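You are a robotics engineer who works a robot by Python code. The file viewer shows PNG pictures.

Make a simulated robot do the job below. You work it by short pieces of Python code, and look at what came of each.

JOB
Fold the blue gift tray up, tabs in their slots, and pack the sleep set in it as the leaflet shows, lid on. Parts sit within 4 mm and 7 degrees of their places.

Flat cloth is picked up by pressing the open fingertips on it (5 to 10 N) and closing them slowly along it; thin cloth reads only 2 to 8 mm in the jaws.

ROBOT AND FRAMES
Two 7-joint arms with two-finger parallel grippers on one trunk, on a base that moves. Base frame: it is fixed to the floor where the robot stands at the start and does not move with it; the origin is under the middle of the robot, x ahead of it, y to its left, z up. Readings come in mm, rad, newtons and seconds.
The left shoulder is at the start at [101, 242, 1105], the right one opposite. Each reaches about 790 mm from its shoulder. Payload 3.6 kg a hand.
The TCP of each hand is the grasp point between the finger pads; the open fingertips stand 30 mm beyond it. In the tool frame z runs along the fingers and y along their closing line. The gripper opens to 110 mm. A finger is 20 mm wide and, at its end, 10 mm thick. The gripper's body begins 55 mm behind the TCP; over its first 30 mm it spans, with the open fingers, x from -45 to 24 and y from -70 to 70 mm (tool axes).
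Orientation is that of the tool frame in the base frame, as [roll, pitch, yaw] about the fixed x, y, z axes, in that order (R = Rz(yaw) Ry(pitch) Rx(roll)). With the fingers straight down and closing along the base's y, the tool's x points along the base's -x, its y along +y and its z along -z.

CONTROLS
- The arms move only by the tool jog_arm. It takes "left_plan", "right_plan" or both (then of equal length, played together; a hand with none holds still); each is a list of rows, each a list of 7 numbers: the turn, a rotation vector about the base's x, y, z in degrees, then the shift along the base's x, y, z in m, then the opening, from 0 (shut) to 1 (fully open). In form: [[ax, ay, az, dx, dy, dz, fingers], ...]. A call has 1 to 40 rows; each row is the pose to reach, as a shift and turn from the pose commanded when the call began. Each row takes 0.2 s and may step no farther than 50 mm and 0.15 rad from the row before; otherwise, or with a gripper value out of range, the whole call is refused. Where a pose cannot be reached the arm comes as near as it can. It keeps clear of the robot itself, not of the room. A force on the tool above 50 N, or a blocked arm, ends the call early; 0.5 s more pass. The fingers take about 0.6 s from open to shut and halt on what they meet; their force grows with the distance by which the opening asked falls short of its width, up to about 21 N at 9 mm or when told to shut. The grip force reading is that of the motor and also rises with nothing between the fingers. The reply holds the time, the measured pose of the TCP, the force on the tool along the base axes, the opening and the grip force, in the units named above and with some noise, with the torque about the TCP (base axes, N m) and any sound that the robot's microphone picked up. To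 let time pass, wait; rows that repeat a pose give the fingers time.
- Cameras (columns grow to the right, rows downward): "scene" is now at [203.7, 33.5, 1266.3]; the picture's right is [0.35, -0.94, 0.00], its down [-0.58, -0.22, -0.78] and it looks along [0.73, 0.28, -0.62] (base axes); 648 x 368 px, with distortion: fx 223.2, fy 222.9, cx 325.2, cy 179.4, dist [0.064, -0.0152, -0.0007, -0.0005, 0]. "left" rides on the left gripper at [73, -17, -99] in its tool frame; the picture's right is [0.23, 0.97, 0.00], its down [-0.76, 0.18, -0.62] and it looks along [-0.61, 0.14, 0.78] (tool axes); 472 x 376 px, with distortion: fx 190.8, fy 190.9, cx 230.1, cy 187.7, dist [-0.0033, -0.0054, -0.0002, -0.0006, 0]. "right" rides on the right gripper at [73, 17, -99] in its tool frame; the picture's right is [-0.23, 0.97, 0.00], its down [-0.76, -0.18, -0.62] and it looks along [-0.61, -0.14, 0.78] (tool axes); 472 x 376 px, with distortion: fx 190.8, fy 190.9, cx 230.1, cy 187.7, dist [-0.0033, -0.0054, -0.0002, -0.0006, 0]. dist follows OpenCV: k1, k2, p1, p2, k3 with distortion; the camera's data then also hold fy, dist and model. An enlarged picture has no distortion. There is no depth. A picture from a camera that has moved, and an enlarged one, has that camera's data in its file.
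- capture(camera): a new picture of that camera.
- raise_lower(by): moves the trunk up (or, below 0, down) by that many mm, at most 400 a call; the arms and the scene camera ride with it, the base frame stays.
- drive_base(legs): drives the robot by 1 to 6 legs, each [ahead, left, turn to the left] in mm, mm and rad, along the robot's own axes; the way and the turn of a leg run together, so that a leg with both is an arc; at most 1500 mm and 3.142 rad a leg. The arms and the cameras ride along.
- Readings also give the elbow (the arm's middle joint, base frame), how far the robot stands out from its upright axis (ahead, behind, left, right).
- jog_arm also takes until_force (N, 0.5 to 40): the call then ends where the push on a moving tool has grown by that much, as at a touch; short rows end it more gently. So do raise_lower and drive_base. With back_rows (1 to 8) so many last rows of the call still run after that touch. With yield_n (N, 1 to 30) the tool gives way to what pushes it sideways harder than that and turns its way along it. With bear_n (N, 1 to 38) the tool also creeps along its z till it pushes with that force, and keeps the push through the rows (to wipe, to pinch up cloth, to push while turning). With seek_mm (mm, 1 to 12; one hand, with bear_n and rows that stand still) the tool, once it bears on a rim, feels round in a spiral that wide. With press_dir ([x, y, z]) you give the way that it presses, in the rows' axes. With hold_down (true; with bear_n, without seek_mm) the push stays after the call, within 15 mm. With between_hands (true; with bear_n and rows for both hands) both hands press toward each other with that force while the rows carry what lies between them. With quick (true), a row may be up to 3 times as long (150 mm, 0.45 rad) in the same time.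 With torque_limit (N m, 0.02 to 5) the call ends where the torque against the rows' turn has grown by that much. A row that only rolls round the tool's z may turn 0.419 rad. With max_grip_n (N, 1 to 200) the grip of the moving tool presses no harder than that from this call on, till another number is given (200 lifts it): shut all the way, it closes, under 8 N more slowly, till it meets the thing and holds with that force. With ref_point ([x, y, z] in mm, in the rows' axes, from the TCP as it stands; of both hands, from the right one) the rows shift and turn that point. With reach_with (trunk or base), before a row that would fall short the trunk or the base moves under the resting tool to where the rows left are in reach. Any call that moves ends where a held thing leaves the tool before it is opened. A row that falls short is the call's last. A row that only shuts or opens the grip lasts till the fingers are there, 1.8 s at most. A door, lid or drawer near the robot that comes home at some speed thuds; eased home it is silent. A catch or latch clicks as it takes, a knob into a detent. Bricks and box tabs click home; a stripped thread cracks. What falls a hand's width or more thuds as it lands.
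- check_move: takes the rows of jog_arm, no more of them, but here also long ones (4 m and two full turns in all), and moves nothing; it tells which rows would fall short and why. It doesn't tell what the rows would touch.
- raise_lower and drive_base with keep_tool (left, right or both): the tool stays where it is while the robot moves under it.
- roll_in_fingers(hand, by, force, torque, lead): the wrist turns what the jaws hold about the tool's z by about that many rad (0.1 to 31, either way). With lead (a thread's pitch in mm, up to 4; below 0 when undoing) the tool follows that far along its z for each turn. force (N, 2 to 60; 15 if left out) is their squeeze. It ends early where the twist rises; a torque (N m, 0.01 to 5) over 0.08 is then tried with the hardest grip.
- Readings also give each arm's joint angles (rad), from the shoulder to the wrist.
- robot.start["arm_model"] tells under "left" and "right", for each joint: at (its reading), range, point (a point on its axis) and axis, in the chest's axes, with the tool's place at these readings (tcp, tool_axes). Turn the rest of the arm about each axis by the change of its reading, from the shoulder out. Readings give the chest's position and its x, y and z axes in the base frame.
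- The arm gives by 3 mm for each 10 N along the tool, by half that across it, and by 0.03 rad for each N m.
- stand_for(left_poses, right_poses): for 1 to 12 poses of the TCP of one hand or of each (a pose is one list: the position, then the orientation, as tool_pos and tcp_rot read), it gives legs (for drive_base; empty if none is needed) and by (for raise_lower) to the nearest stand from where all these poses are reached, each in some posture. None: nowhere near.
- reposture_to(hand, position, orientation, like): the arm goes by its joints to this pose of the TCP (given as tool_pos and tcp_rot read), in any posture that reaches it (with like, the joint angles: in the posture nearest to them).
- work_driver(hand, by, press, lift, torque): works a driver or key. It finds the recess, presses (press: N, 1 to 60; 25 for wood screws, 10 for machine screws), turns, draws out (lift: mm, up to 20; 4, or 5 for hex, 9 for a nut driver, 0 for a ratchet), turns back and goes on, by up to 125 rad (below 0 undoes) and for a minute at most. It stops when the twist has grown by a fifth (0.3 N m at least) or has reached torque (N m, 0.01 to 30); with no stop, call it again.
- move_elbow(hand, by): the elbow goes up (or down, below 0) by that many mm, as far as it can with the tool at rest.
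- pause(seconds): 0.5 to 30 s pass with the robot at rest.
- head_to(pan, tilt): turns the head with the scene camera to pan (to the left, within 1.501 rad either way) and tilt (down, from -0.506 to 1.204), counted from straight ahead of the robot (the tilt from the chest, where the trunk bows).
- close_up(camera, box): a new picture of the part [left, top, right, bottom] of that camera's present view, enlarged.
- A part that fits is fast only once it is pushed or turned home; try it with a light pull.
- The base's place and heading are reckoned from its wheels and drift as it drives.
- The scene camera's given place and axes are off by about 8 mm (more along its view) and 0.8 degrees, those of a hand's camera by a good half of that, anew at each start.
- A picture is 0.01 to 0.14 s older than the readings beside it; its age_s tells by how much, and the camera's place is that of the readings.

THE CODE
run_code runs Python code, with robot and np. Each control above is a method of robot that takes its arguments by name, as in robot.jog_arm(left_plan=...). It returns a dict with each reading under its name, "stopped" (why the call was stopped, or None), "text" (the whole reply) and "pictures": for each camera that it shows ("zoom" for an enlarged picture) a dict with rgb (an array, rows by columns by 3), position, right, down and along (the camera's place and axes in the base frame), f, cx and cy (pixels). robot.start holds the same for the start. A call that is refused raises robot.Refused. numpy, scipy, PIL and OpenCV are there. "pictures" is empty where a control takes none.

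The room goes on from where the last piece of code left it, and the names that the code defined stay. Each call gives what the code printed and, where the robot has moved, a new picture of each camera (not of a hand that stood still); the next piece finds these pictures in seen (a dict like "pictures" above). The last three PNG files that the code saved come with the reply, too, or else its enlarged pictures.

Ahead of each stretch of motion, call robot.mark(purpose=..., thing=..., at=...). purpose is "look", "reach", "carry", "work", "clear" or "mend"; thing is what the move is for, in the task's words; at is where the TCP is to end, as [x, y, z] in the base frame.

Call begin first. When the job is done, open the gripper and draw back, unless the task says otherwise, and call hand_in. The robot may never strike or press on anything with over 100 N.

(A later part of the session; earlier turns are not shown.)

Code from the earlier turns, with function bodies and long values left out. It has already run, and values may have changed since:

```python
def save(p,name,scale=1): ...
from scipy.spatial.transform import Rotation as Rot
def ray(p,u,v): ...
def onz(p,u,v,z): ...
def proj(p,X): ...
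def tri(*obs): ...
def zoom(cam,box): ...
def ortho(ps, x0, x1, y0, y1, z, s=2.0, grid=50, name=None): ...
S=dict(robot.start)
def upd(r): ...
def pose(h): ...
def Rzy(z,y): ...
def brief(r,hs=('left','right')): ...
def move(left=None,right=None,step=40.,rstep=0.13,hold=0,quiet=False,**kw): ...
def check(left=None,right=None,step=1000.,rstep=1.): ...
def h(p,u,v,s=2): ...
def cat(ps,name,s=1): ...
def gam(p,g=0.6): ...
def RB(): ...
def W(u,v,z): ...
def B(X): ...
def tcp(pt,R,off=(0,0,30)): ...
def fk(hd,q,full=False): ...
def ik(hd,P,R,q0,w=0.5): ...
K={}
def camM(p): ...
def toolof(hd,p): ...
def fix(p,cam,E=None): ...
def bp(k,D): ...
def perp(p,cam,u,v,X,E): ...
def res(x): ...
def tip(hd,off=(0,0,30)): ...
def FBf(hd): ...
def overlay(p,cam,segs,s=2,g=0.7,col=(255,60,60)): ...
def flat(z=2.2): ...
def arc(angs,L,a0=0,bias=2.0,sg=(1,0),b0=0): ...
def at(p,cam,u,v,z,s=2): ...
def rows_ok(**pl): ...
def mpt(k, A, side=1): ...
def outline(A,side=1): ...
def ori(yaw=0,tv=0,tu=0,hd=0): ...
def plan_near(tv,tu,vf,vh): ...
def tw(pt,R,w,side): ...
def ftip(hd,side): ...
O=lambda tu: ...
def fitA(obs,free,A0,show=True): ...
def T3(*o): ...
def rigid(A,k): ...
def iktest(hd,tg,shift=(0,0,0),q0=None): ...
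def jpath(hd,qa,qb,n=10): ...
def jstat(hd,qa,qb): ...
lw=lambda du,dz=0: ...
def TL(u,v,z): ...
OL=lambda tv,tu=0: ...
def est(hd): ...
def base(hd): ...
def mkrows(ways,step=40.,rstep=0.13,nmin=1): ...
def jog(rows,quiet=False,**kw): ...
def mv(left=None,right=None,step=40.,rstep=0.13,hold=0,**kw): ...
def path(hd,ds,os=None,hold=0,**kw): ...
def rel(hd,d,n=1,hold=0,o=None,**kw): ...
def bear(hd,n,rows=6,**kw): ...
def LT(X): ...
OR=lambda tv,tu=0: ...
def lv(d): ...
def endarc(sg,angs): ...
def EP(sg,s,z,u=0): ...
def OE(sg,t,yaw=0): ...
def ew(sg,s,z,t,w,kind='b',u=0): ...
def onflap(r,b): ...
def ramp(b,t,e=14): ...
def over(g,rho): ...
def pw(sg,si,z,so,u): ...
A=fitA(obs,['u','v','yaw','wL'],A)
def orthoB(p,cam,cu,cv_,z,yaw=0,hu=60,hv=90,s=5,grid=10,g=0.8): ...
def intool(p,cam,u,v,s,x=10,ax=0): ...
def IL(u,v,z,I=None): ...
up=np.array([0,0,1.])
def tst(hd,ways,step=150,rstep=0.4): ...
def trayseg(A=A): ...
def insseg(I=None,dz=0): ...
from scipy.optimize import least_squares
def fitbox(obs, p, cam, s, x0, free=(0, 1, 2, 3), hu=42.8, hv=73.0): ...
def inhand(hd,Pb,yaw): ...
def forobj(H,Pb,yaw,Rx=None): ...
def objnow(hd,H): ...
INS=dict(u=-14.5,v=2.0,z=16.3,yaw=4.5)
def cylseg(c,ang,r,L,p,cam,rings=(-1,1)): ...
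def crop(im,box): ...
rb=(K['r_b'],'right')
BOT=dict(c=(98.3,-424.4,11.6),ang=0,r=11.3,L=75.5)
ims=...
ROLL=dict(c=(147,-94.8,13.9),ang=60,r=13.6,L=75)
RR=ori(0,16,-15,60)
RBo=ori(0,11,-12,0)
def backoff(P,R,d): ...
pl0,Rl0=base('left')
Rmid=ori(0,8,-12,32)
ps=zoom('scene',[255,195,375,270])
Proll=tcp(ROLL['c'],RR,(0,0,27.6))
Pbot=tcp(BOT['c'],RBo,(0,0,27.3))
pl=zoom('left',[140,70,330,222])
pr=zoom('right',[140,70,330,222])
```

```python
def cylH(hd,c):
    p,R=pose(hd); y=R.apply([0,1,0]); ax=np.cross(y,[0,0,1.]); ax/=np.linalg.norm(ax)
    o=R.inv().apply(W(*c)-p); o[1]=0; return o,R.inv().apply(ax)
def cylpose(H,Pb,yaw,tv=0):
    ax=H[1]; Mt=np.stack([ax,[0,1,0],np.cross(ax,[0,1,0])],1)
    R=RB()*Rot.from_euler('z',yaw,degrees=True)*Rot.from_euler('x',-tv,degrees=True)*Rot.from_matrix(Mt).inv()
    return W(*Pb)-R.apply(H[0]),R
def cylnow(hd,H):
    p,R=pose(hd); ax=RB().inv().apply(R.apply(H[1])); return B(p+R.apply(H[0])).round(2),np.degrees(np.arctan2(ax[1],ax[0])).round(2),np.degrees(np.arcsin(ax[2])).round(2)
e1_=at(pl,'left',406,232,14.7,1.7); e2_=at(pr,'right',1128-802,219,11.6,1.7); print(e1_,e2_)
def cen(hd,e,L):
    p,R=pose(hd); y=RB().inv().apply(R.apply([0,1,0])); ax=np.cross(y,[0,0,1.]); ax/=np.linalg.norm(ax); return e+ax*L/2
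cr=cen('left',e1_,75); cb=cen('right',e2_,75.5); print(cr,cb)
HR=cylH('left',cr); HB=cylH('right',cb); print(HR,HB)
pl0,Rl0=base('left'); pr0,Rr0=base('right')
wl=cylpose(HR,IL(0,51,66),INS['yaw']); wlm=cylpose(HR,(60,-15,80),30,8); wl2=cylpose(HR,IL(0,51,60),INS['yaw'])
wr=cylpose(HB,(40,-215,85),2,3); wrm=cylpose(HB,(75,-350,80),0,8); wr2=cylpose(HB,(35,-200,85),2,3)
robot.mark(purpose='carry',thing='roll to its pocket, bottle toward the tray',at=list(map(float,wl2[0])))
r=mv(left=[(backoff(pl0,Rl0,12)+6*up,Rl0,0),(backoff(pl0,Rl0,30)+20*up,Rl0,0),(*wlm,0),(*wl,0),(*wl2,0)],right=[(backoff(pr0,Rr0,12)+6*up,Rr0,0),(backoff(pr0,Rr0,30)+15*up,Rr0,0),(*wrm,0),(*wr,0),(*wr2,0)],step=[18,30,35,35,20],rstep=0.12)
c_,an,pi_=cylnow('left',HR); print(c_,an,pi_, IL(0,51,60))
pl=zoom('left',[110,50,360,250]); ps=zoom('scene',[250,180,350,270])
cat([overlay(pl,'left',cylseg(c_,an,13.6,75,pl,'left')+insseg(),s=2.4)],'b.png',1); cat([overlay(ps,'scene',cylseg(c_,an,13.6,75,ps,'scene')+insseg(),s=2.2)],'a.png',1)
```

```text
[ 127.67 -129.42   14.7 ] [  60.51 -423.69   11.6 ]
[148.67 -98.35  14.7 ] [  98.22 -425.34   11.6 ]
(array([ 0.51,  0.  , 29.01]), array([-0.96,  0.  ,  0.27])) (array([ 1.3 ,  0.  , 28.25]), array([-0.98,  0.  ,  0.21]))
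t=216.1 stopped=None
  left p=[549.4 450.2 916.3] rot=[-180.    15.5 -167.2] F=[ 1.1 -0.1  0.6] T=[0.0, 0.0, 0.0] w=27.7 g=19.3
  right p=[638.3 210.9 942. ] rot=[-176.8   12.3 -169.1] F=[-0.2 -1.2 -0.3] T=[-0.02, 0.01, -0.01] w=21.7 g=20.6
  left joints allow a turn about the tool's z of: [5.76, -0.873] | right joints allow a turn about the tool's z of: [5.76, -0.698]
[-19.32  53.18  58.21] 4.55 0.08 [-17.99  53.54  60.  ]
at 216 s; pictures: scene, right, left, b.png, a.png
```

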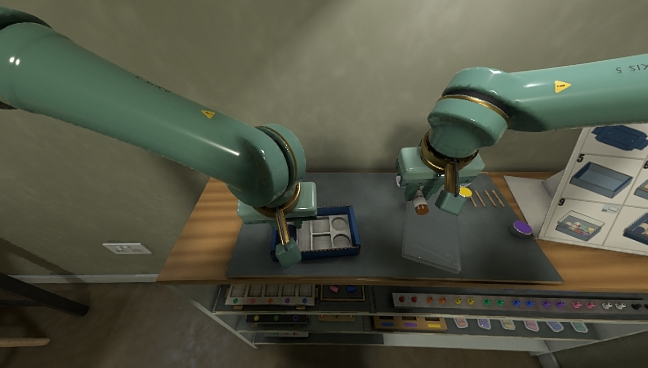

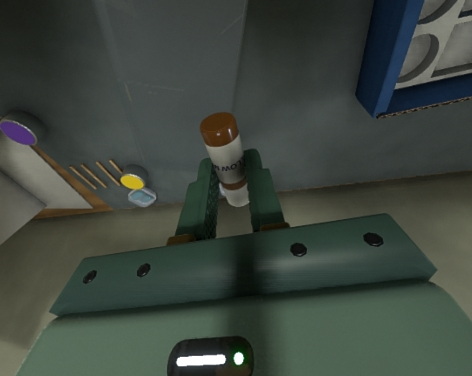

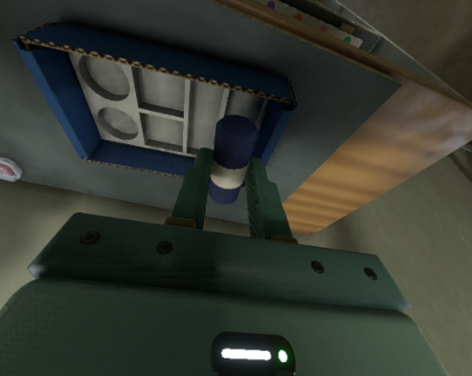

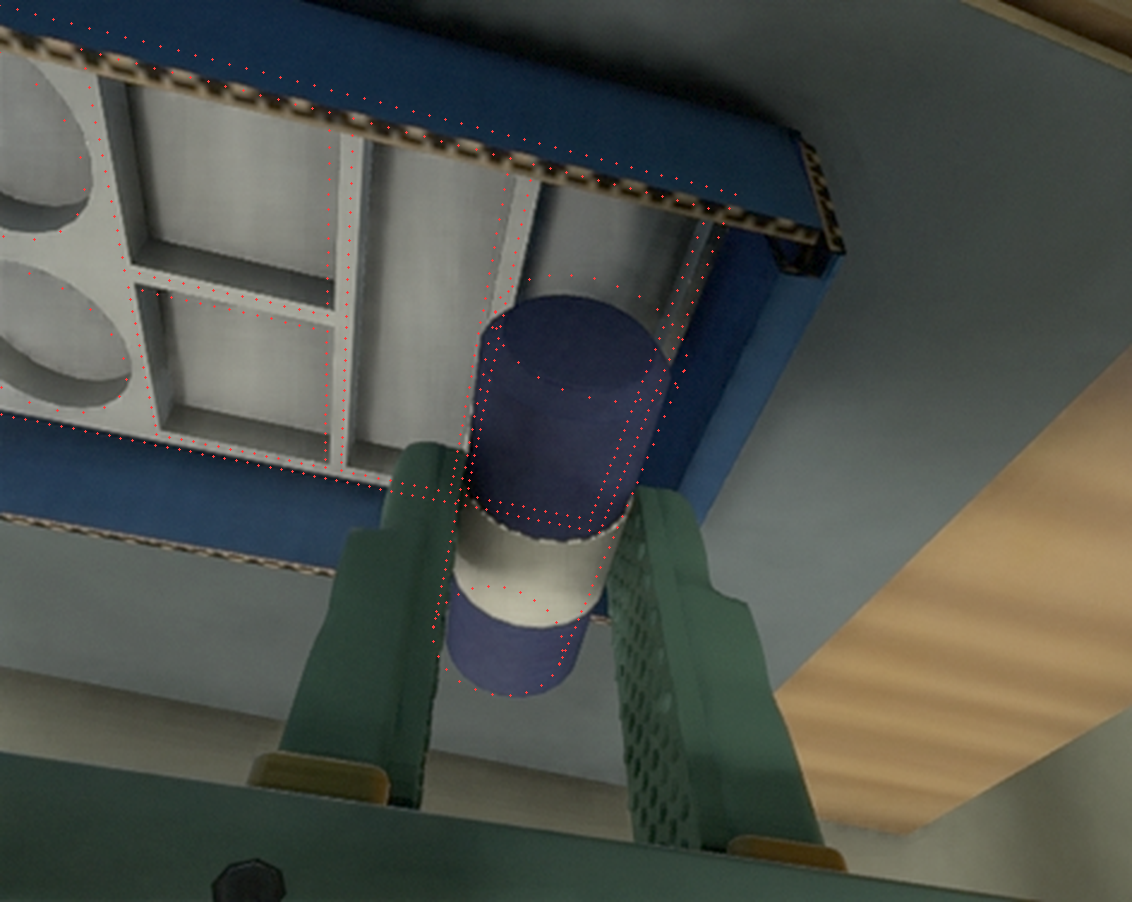

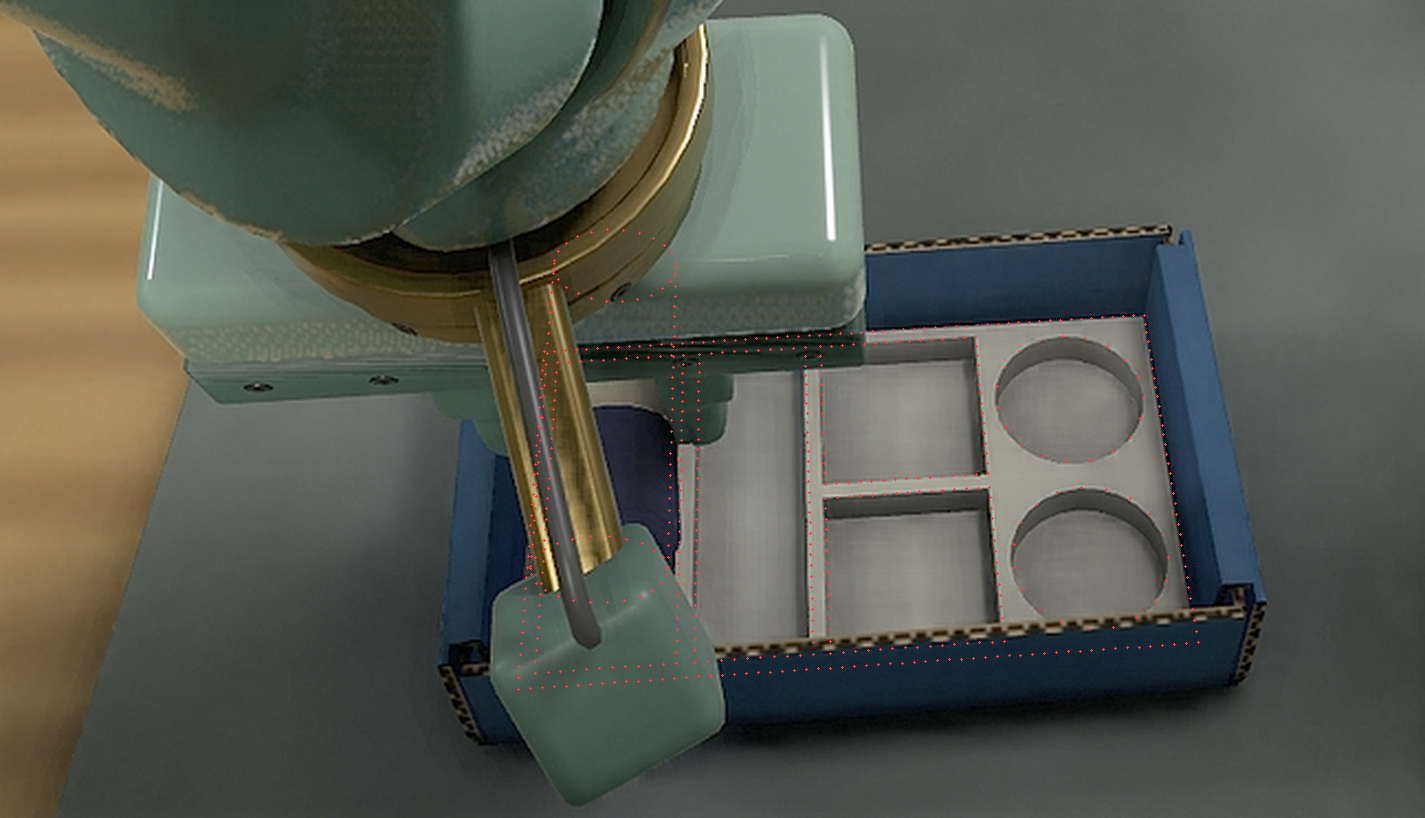

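```python
INL=dict(INS,u=-14.6,v=3.5)
ws=[cylpose(HR,IL(0,49.9,z,INL),INS['yaw']) for z in(52,32,22)]
robot.mark(purpose='carry',thing='roll into the left long pocket',at=list(map(float,ws[-1][0])))
r=mv(left=[(*w,0) for w in ws],step=[5,5,2.5],until_force=2.5)
c_,an,pi_=cylnow('left',HR); print(c_,an,pi_, IL(0,49.9,26,INL))
pl=zoom('left',[130,70,340,238]); pr=zoom('right',[330,0,472,130])
cat([overlay(pl,'left',cylseg(c_,an,13.6,75,pl,'left')+insseg(INL),s=2.4)],'b.png',1)
```

```text
t=218.5 stopped=stopped in row 9 (left hand): the force on the tool changed by as much as was asked; the commanded pose now lies on the row's line, as far along as the tool got
  left p=[550.5 451.4 887.1] rot=[-180.    15.5 -167.3] F=[-0.1  0.1 -0.2] T=[0.01, -0.01, 0.03] w=27.7 g=19.2
  left joints allow a turn about the tool's z of: [5.411, -0.698] | stopped in row 9 (left hand): the force on the tool changed by as much as was asked; the commanded pose now lies on the row's line, as far along as the tool got
[-18.06  54.21  29.01] 4.5 0.08 [-18.6   53.24  26.  ]
at 218 s; pictures: scene, left, b.png
```

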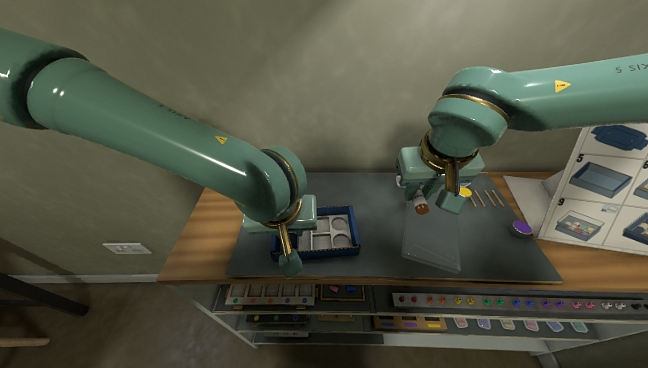

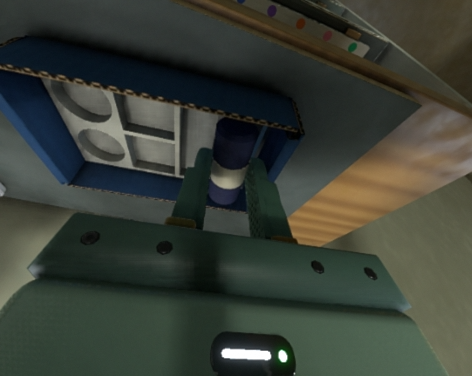

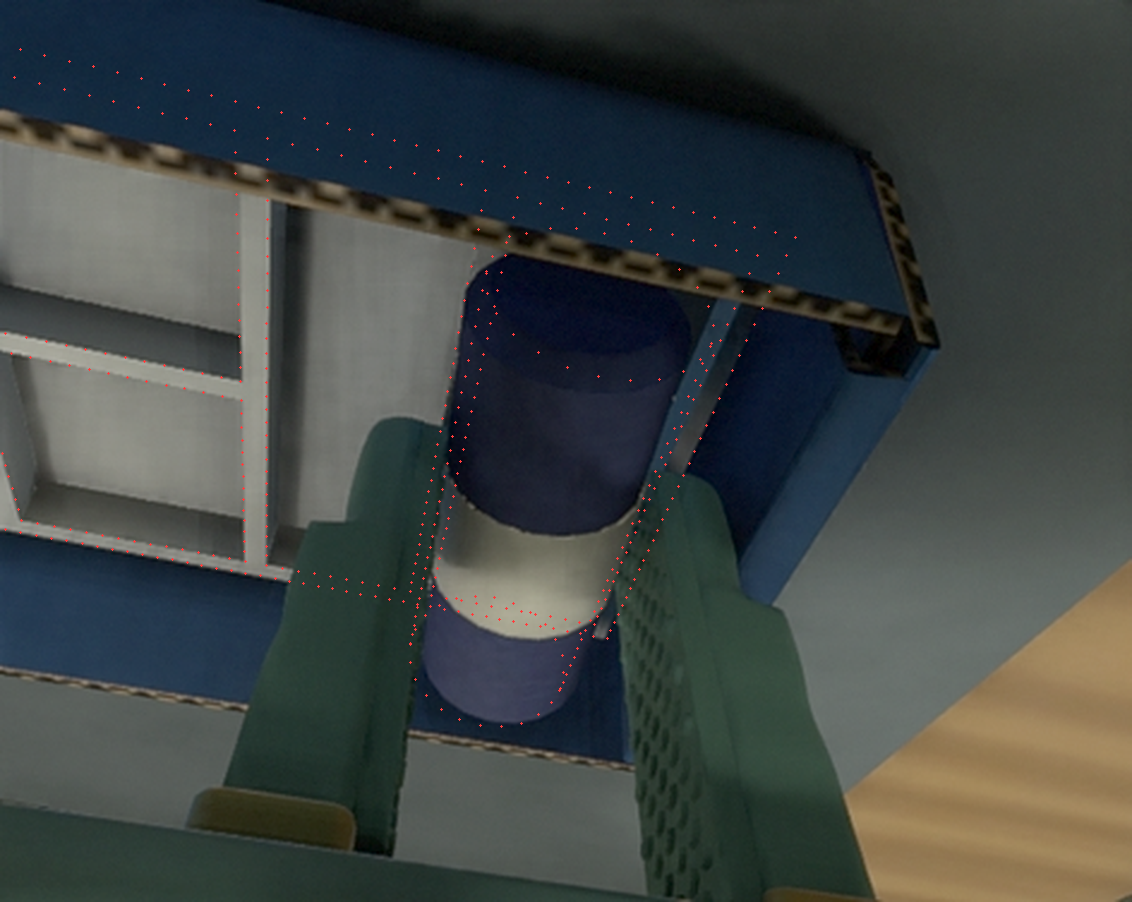

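```python
w0=cylpose(HR,IL(0,50.0,25.5,INL),INS['yaw']); w1=cylpose(HR,IL(0,48.8,25.5,INL),INS['yaw']); w2=cylpose(HR,IL(0,48.4,30,INL),INS['yaw']); w3=cylpose(HR,IL(0,48.4,62,INL),INS['yaw'])
robot.mark(purpose='carry',thing='roll into the left long pocket',at=list(map(float,w0[0])))
r=mv(left=[(*w0,0)],step=2)
print(cylnow('left',HR))
robot.mark(purpose='clear',thing='roll',at=list(map(float,w3[0])))
r=mv(left=[(*w1,31.5),(*w1,31.5),(*w1,31.5),(*w2,31.5),(*w3,31.5)],step=[5,5,5,2.5,12])
pl=zoom('left',[110,50,360,250]); ps=zoom('scene',[250,180,350,270])
c_=IL(0,54.6,19.9,INL)
cat([overlay(pl,'left',cylseg(c_,4.6,13.6,75,pl,'left')+insseg(INL),s=2.4)],'b.png',1)
```

```text
t=219.0 stopped=None
  left p=[549.9 450.4 884.9] rot=[ 179.9   15.7 -167.4] F=[-1.1  2.7  9.4] T=[0.02, 0.0, 0.03] w=27.7 g=19.1
  left joints allow a turn about the tool's z of: [5.411, -0.698]
(array([-18.71,  53.37,  26.83]), np.float64(4.47), np.float64(0.25))
t=221.1 stopped=None
  left p=[549.7 450.7 921.5] rot=[ 179.9   15.2 -167.2] F=[-0.6 -0.4 -0.2] T=[-0.03, 0.0, 0.0] w=31.7 g=0.1
  left joints allow a turn about the tool's z of: [5.76, -1.222]
at 221 s; pictures: scene, left, b.png
```

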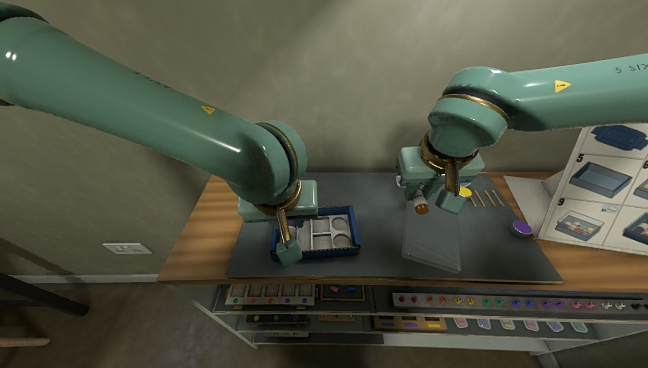

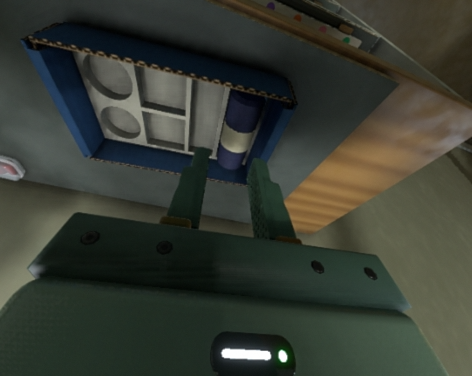

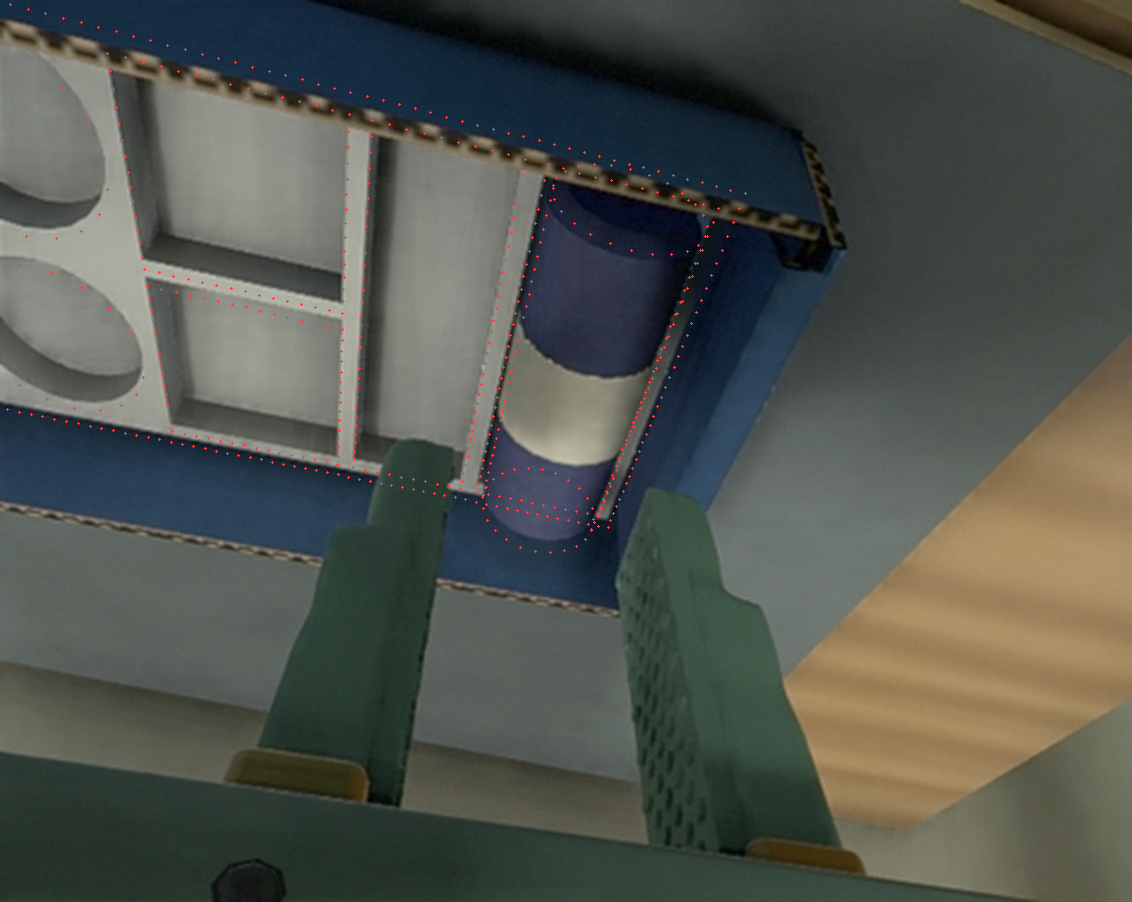

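```python
K['r_lid5']=zoom('right',[20,0,300,223]); K['r_lid6']=zoom('right',[70,60,200,164]); K['r_lid7']=zoom('right',[170,0,300,104]); K['s_lid2']=zoom('scene',[385,180,480,280])
Rp=ori(-90,25,0,A['yaw']); Rpm=ori(-45,12,-7,A['yaw'])
Ppark=tcp(TL(0,150,75),Rp)
wb=cylpose(HB,IL(0,19.5,60),INS['yaw']); wbm=cylpose(HB,IL(3,-60,78),INS['yaw'])
robot.mark(purpose='carry',thing='bottle to its pocket (left hand makes room)',at=list(map(float,wb[0])))
pr0,Rr0=base('right')
r=mv(left=[(tcp(TL(0,110,78),Rpm),Rpm,60),(Ppark,Rp,100),(Ppark,Rp,100)],right=[(*wbm,0),(*cylpose(HB,IL(0,19.5,66),INS['yaw']),0),(*wb,0)],step=[35,35,10],rstep=0.14)
c_,an,pi_=cylnow('right',HB); print(c_,an,pi_, IL(0,19.5,60))
pr=zoom('right',[110,50,360,250]); pl=zoom('left',[140,70,330,222])
cat([overlay(pr,'right',cylseg(c_,an,11.3,75.5,pr,'right')+insseg(),s=2.4)],'b.png',1); cat([overlay(pl,'left',cylseg(c_,an,11.3,75.5,pl,'left')+insseg(),s=2.4)],'a.png',1)
```

```text
t=224.2 stopped=None
  left p=[533.1 561.  932.6] rot=[-180.    25.1  103.1] F=[ 0.1 -0.2 -0.5] T=[0.0, 0.0, 0.04] w=99.7 g=0.0
  right p=[559.8 421.6 918. ] rot=[-180.    12.4 -167.1] F=[ 0.   0.2 -0.7] T=[0.0, 0.02, 0.0] w=21.7 g=20.6
  left joints allow a turn about the tool's z of: [3.142, -3.491] | right joints allow a turn about the tool's z of: [5.411, -1.222]
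[-15.59  23.21  60.12] 4.67 0.36 [-15.46  22.14  60.  ]
at 224 s; pictures: scene, right, left, b.png, a.png
```

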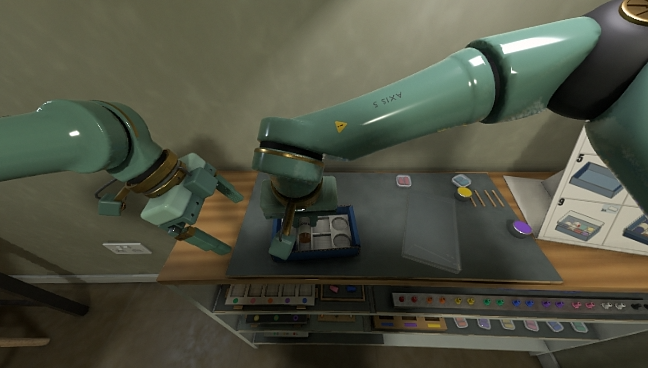

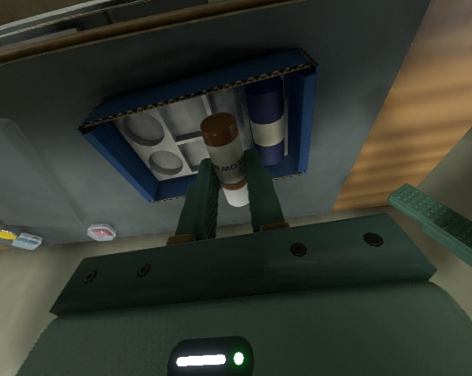

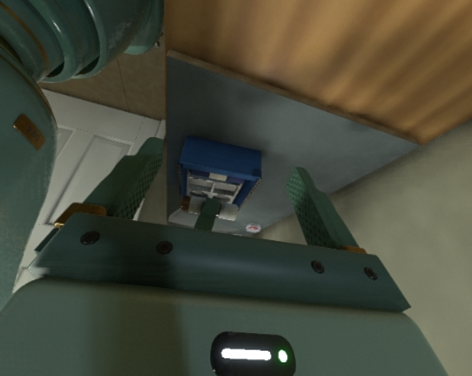

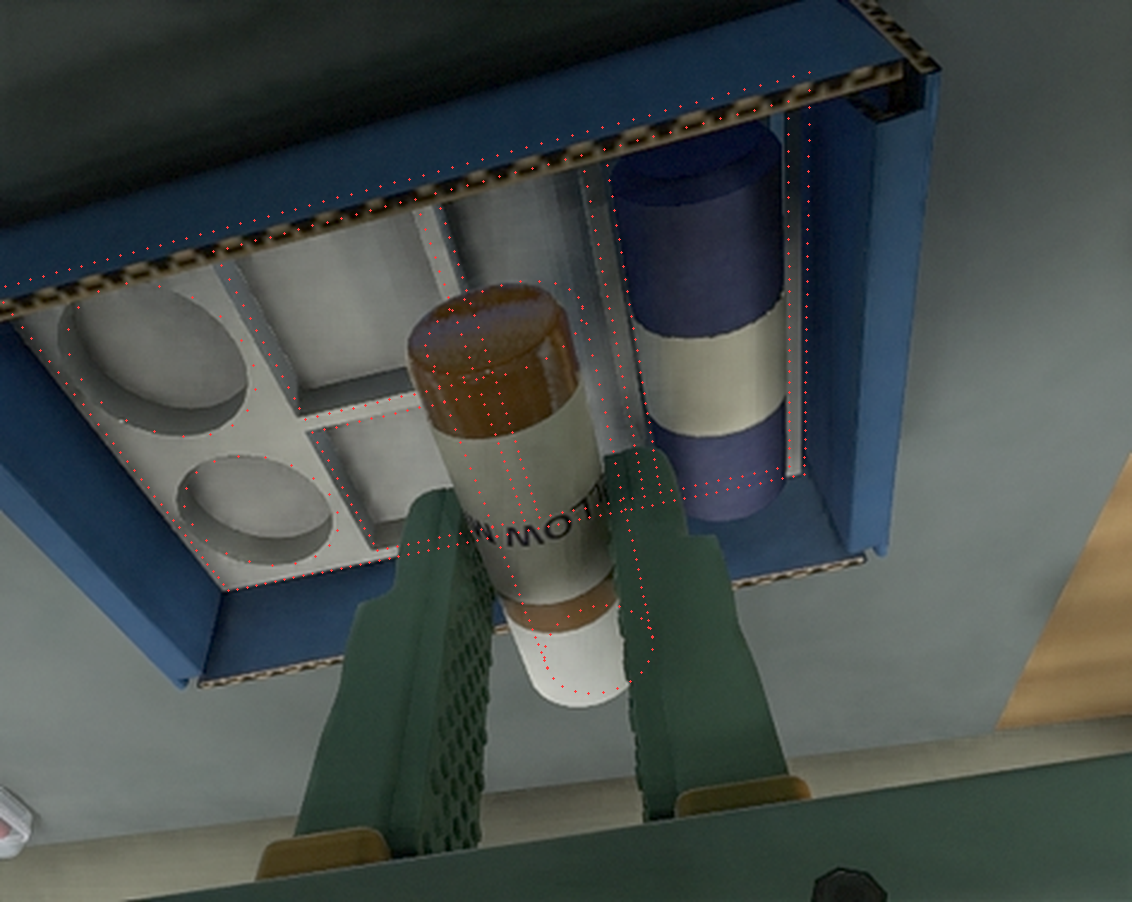

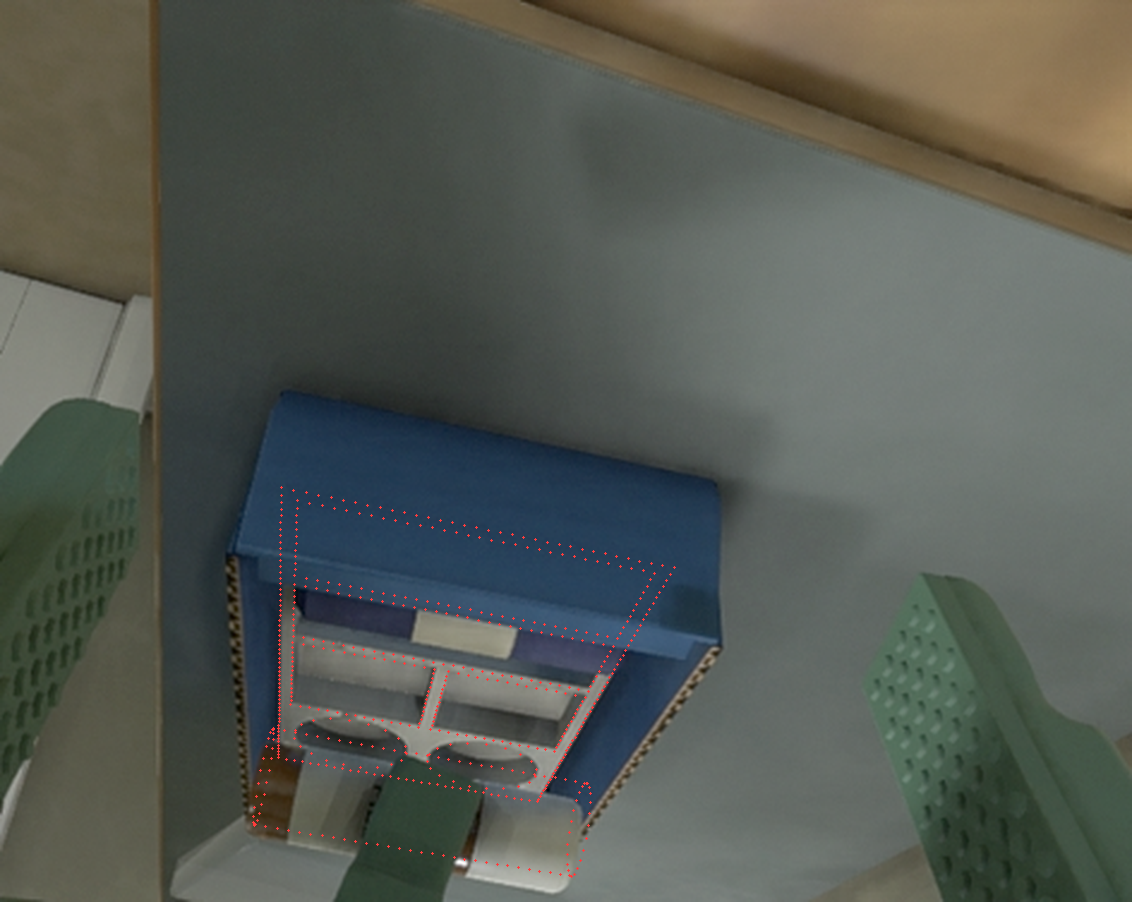

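```python
def rayB(p,cam,u,v,s):
    o,d=ray(fix(p,cam),(u+.5)/s-.5,(v+.5)/s-.5); return B(o),RB().inv().apply(d)
sil=[rayB(pr,'right',u,v,2.4) for u,v in[(412,375),(433,430),(510,620),(528,675),(580,375),(598,450)]]+[rayB(pl,'left',u,v,2.4) for u,v in[(290,749),(380,764),(490,785),(565,796),(260,835),(345,853),(480,880),(550,892)]]
ec=rayB(pr,'right',483,325,2.4); en=rayB(pl,'left',260,790,2.4); ef=rayB(pl,'left',578,846,2.4)
def dl(o,d,c,ax): n=np.cross(d,ax); return abs((c-o)@n)/np.linalg.norm(n)
def resb(x):
    c=x[:3]; ax=Rot.from_euler('yz',[-x[4],x[3]],degrees=True).apply([1,0,0]); out=[dl(o,d,c,ax)-x[5] for o,d in sil]
    e=c-ax*x[6]/2; v_=e-ec[0]; out+=list(v_-ec[1]*(v_@ec[1]))
    for (o,d),k in((en,-1),(ef,1)):
        t=np.linalg.lstsq(np.stack([d,-ax],1),c-o,rcond=None)[0]; out.append(t[1]-k*x[6]/2)
    return out
o=least_squares(resb,[*c_,an,0,11.3,75.5]); print(o.x.round(2),np.round(o.fun,1))
```

```text
[-15.46  20.58  63.15   4.26   1.32  11.25  77.55] [ 0.1  0.2 -0.2  0.4  0.2  0.5 -1.  -0.3 -0.2  0.7 -0.6 -0.1  0.3  0.1  0.8  0.   0.5  0.8  0. ]
at 224 s; pictures: none, as the robot has not moved
```

```python
p_,R_=pose('right')
def bot_from(y):
    ax=Rot.from_euler('y',y[2],degrees=True).apply(HB[1]); return np.array([y[0],y[3],y[1]]),ax
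farr=rayB(pr,'right',582,708,2.4)
def res2(y):
    o_,ax=bot_from(y); c=B(p_+R_.apply(o_)); ax=RB().inv().apply(R_.apply(ax))
    out=[dl(o,d,c,ax)-y[4] for o,d in sil[:6]]; e=c-ax*38.2; v_=e-ec[0]; out+=list(v_-ec[1]*(v_@ec[1]))
    for (o,d),k in((en,-1),(ef,1)):
        t=np.linalg.lstsq(np.stack([d,-ax],1),c-o,rcond=None)[0]; out.append(0.7*(t[1]-k*38.2))
    top=c+ax*37.5+np.array([0,0,10.7]); v_=top-farr[0]; out.append(0.7*(v_-farr[1]*(v_@farr[1]))[2])
    out.append(y[3]*1.0); out.append((y[4]-11.2)*2)
    return out
o=least_squares(res2,[1.3,28.25,0,0,11.3]); print(o.x.round(2),np.round(o.fun,1))
HB2=bot_from(o.x); print(cylnow('right',HB2))
```

```text
[ 1.11 25.2  -2.72 -2.15 11.46] [ 0.4  0.5  0.   0.6 -0.3 -0.1  0.5  0.4  0.2  0.4  0.5  0.4 -2.1  0.5]
(array([-15.88,  21.03,  63.15]), np.float64(4.67), np.float64(3.09))
at 224 s; pictures: none, as the robot has not moved
```

```python
def bot_from(y):
    ax=Rot.from_euler('y',y[2],degrees=True).apply(HB[1]); ax=ax+np.array([0,np.sin(np.radians(y[5])),0]); return np.array([y[0],y[3],y[1]]),ax/np.linalg.norm(ax)
o=least_squares(res2,[1.3,28.25,0,0,11.3,0]); print(o.x.round(2),np.round(o.fun,1))
HB2=bot_from(o.x); print(cylnow('right',HB2))
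prz=zoom('right',[180,100,300,225])
c2,an2,pi2=cylnow('right',HB2)
w_=S['right_width']/2
fs=[[B(p_+R_.apply([x_,s_*w_,z_])) for x_,z_ in[(10,-20),(10,30),(-10,30),(-10,-20)]] for s_ in(1,-1)]
cat([overlay(prz,'right',cylseg(c2,an2,11.3,76.4,prz,'right')+fs,s=2.4,g=0.6)],'b.png',1)
```

```text
[ 1.08 25.16 -3.41 -2.02 11.51  0.61] [ 0.2  0.3  0.2  0.9 -0.2 -0.2  0.3  0.1  0.2  0.4  0.4  0.6 -2.   0.6]
(array([-15.87,  21.16,  63.19]), np.float64(5.28), np.float64(3.77))
at 224 s; pictures: b.png
```

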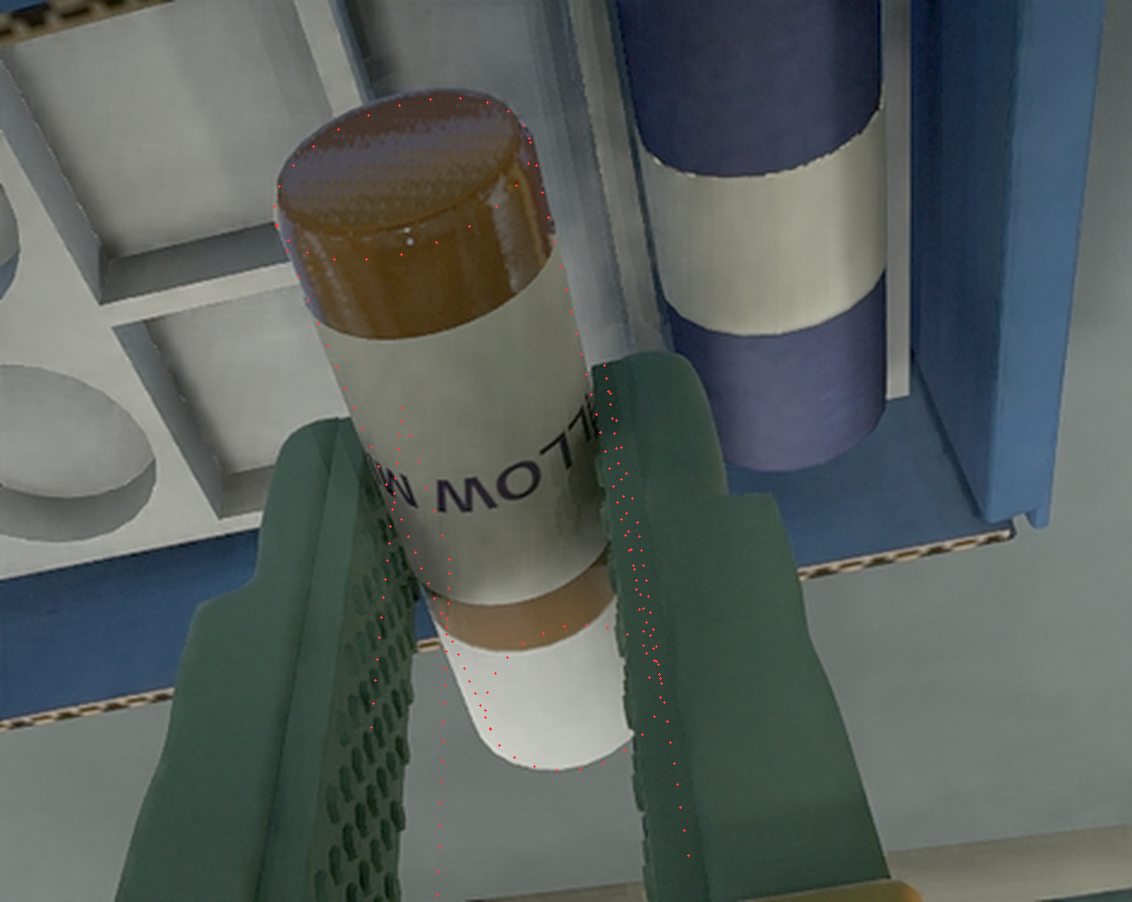

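```python
HB3=(np.array([1.2,-1.7,26.5]),Rot.from_euler('y',-1.0,degrees=True).apply(HB[1]))
ws=[cylpose(HB3,IL(0,19.3,z),INS['yaw']) for z in(54,34,20)]
robot.mark(purpose='carry',thing='bottle into the second long pocket',at=list(map(float,ws[-1][0])))
r=mv(right=[(*w,0) for w in ws],step=[5,5,2.3],until_force=2.5)
c_,an,pi_=cylnow('right',HB3); print(c_,an,pi_, IL(0,19.3,24))
pr=zoom('right',[130,70,340,238]); pl=zoom('left',[170,140,270,220])
cat([overlay(pr,'right',cylseg(c_,an,11.3,76,pr,'right')+insseg(),s=2.2)],'b.png',1); cat([overlay(pl,'left',cylseg(c_,an,11.3,76,pl,'left'),s=2.2)],'a.png',1)
```

```text
t=227.5 stopped=stopped in row 13 (right hand): the force on the tool changed by as much as was asked; the commanded pose now lies on the row's line, as far along as the tool got
  right p=[560.1 421.1 879.1] rot=[ 180.    11.2 -167.4] F=[-0.4 -0.2 -0.6] T=[-0.01, 0.02, -0.05] w=21.7 g=20.5
  right joints allow a turn about the tool's z of: [5.411, -1.222] | stopped in row 13 (right hand): the force on the tool changed by as much as was asked; the commanded pose now lies on the row's line, as far along as the tool got
[-16.05  20.92  22.87] 4.46 0.16 [-15.45  21.94  24.  ]
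at 227 s; pictures: scene, right, b.png, a.png
```

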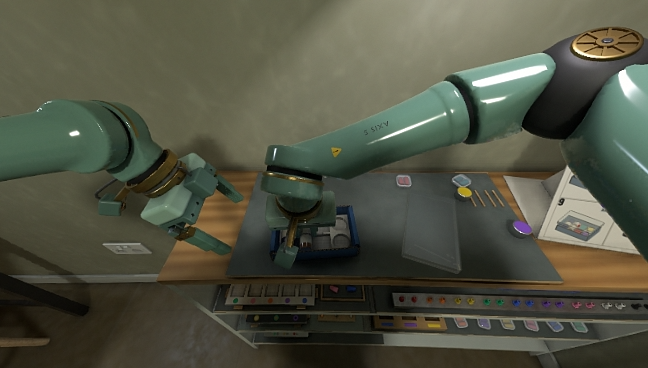

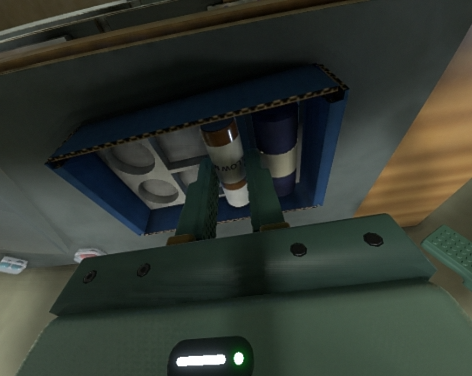

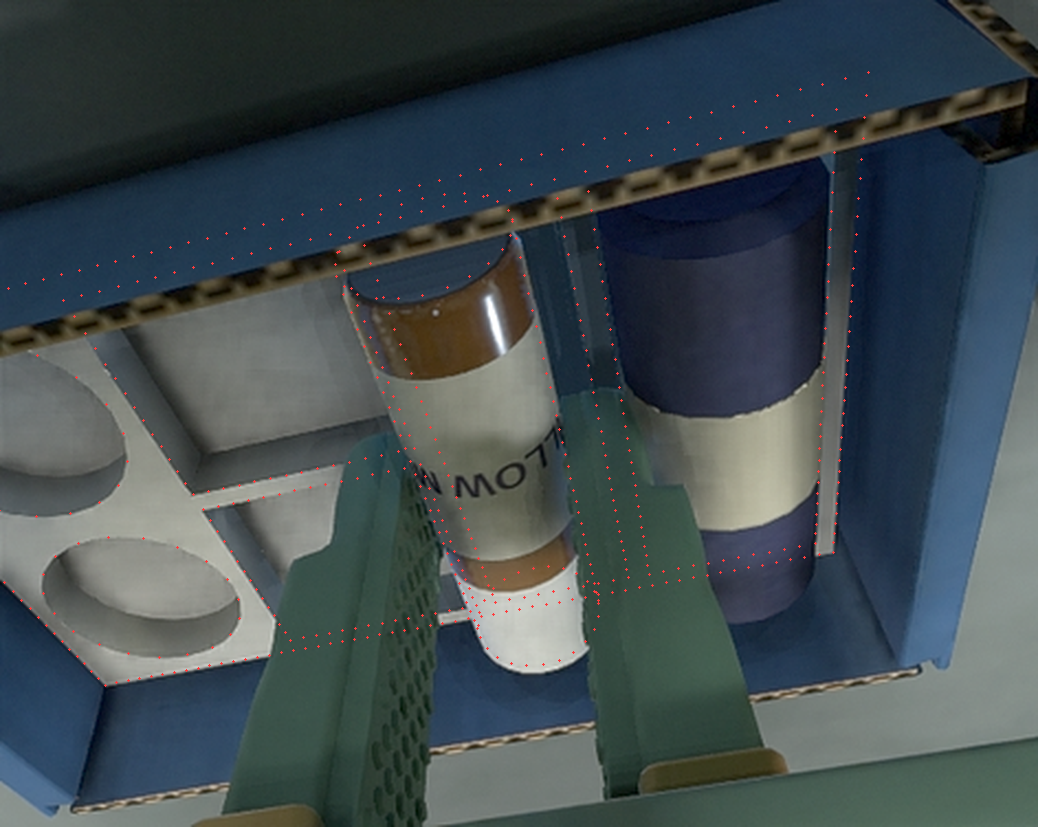

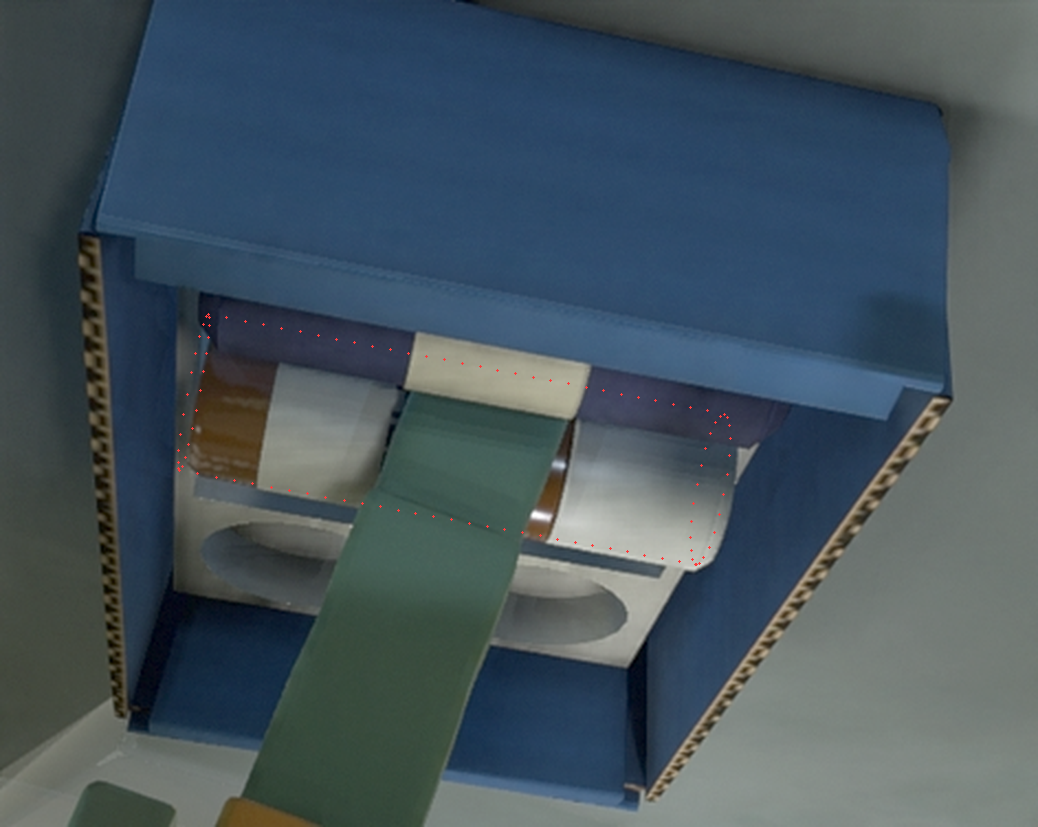

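```python
pr0,Rr0=base('right'); dv_=RB().apply(Rot.from_euler('z',INS['yaw'],degrees=True).apply([0,1,0]))
robot.mark(purpose='clear',thing='bottle',at=list(map(float,pr0+42*up)))
r=mv(right=[(pr0-1.0*dv_,Rr0,25.8)]*3+[(pr0-1.3*dv_+7*up,Rr0,25.8),(pr0-1.3*dv_+42*up,Rr0,26)],step=[5,5,5,2.5,14])
pr=zoom('right',[110,50,360,250])
cat([overlay(pr,'right',cylseg(IL(0,22.7,17.3),4.6,11.3,76,pr,'right')+insseg(),s=2.2)],'b.png',1)
RED=dict(c=(147.2,-219.8),yaw=-3.5); Rred=ori(0,0,-9,RED['yaw'])
TE=dict(c=(149,-366),yaw=27)
for t_ in(15,20):
    Rt=ori(0,0,-t_,TE['yaw']); print(tst('right',[(tcp((100,-200,70),Rred),Rred,45),(tcp((140,-360,50),Rt),Rt,45),(tcp((146,-368,10),Rt),Rt,45)],50))
```

```text
t=229.6 stopped=None
  right p=[560.6 420.4 920.9] rot=[ 180.    11.2 -167.4] F=[ 0.  -0.6 -0.4] T=[0.0, 0.01, 0.03] w=25.6 g=0.2
  right joints allow a turn about the tool's z of: [5.411, -1.047]
right hand would fall short: row 8, 9, 10 (row 8: joint 7 at its end (1 is at the shoulder); short by 10.0 mm and 0.035 rad; another posture of the arm reaches the last pose; with reach_with the robot looks for a place from which the rows are in reach)
right hand would fall short: row 9, 10 (row 9: joint 7 at its end (1 is at the shoulder); short by 42.0 mm and 0.14 rad; another posture of the arm reaches the last pose; with reach_with the robot looks for a place from which the rows are in reach)
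at 230 s; pictures: scene, right, b.png
```

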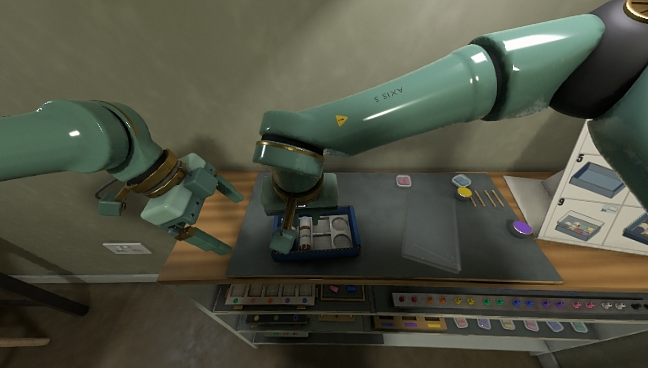

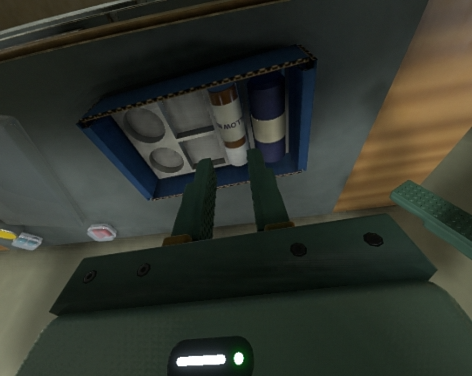

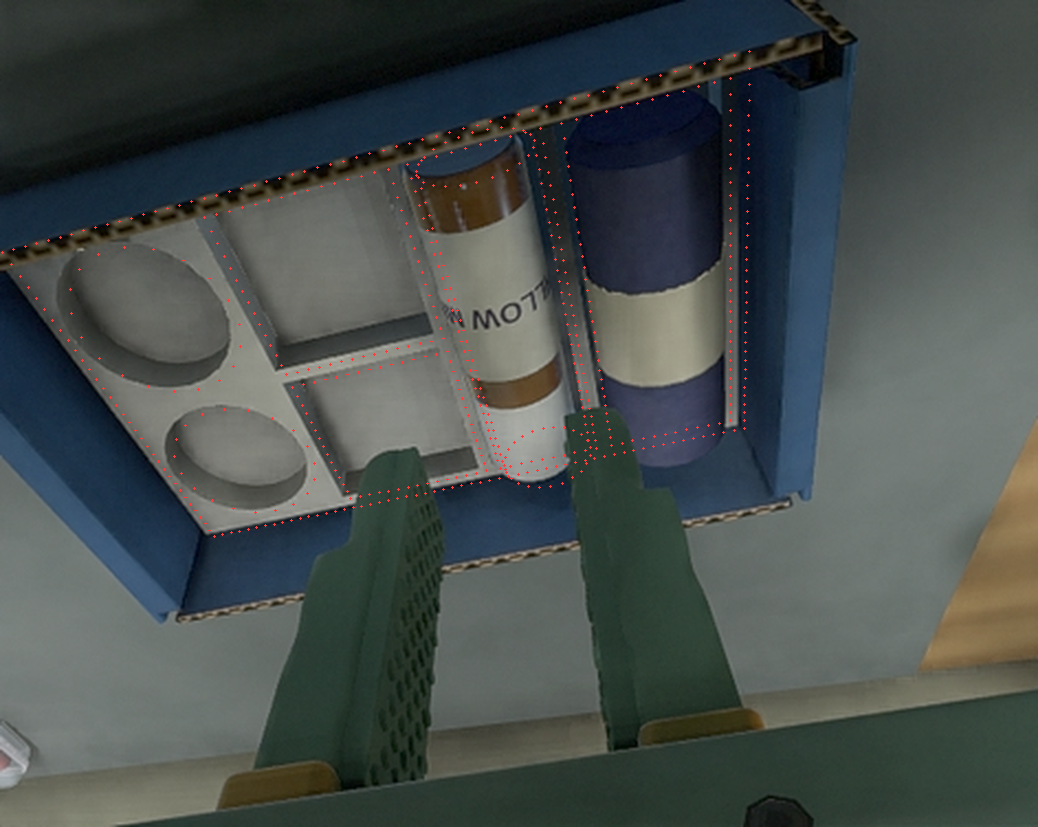

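```python
Ph=tcp((143,-219.5,34),Rred); Rm=ori(0,0,-10,0)
robot.mark(purpose='reach',thing='red case',at=list(map(float,Ph)))
r=mv(right=[(tcp((25,-50,68),Rm),Rm,36),(tcp((128,-205,52),Rred),Rred,48),(Ph,Rred,48)],step=[40,42,20])
for yw,t_ in((20,15),(20,12),(23,13),(17,13)):
    Rt=ori(0,0,-t_,yw); print(yw,t_,tst('right',[(tcp((140,-360,50),Rt),Rt,45),(tcp((146,-368,10),Rt),Rt,45)],50)[:150])
pr=zoom('right',[160,80,320,207]); K['r_red']=pr; K['r_lid8']=zoom('right',[0,0,300,200])
cat([gam(pr,0.7),orthoB(pr,'right',147.2,-219.8,8,0,30,30,10)],'b.png',1.3)
cat([gam(K['r_lid8'],0.7)],'a.png',2.6)
```

```text
t=232.2 stopped=None
  right p=[750.8 204.4 893.2] rot=[ 180.     8.7 -174.9] F=[0.  0.  0.3] T=[-0.01, 0.0, 0.0] w=48.2 g=0.0
  right joints allow a turn about the tool's z of: [5.934, -0.524]
20 15 right hand would fall short: row 3, 4 (row 3: joint 7 at its end (1 is at the shoulder); short by 32.0 mm and 0.087 rad; another posture of the arm re
20 12 right hand would fall short: row 3, 4 (row 3: joint 7 at its end (1 is at the shoulder); short by 40.0 mm and 0.122 rad; another posture of the arm re
23 13 right hand would fall short: row 3, 4 (row 3: joint 7 at its end (1 is at the shoulder); short by 45.0 mm and 0.14 rad; another posture of the arm rea
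17 13 right hand would fall short: row 3, 4 (row 3: joint 7 at its end (1 is at the shoulder); short by 29.0 mm and 0.07 rad; another posture of the arm rea
at 232 s; pictures: scene, right, b.png, a.png
```

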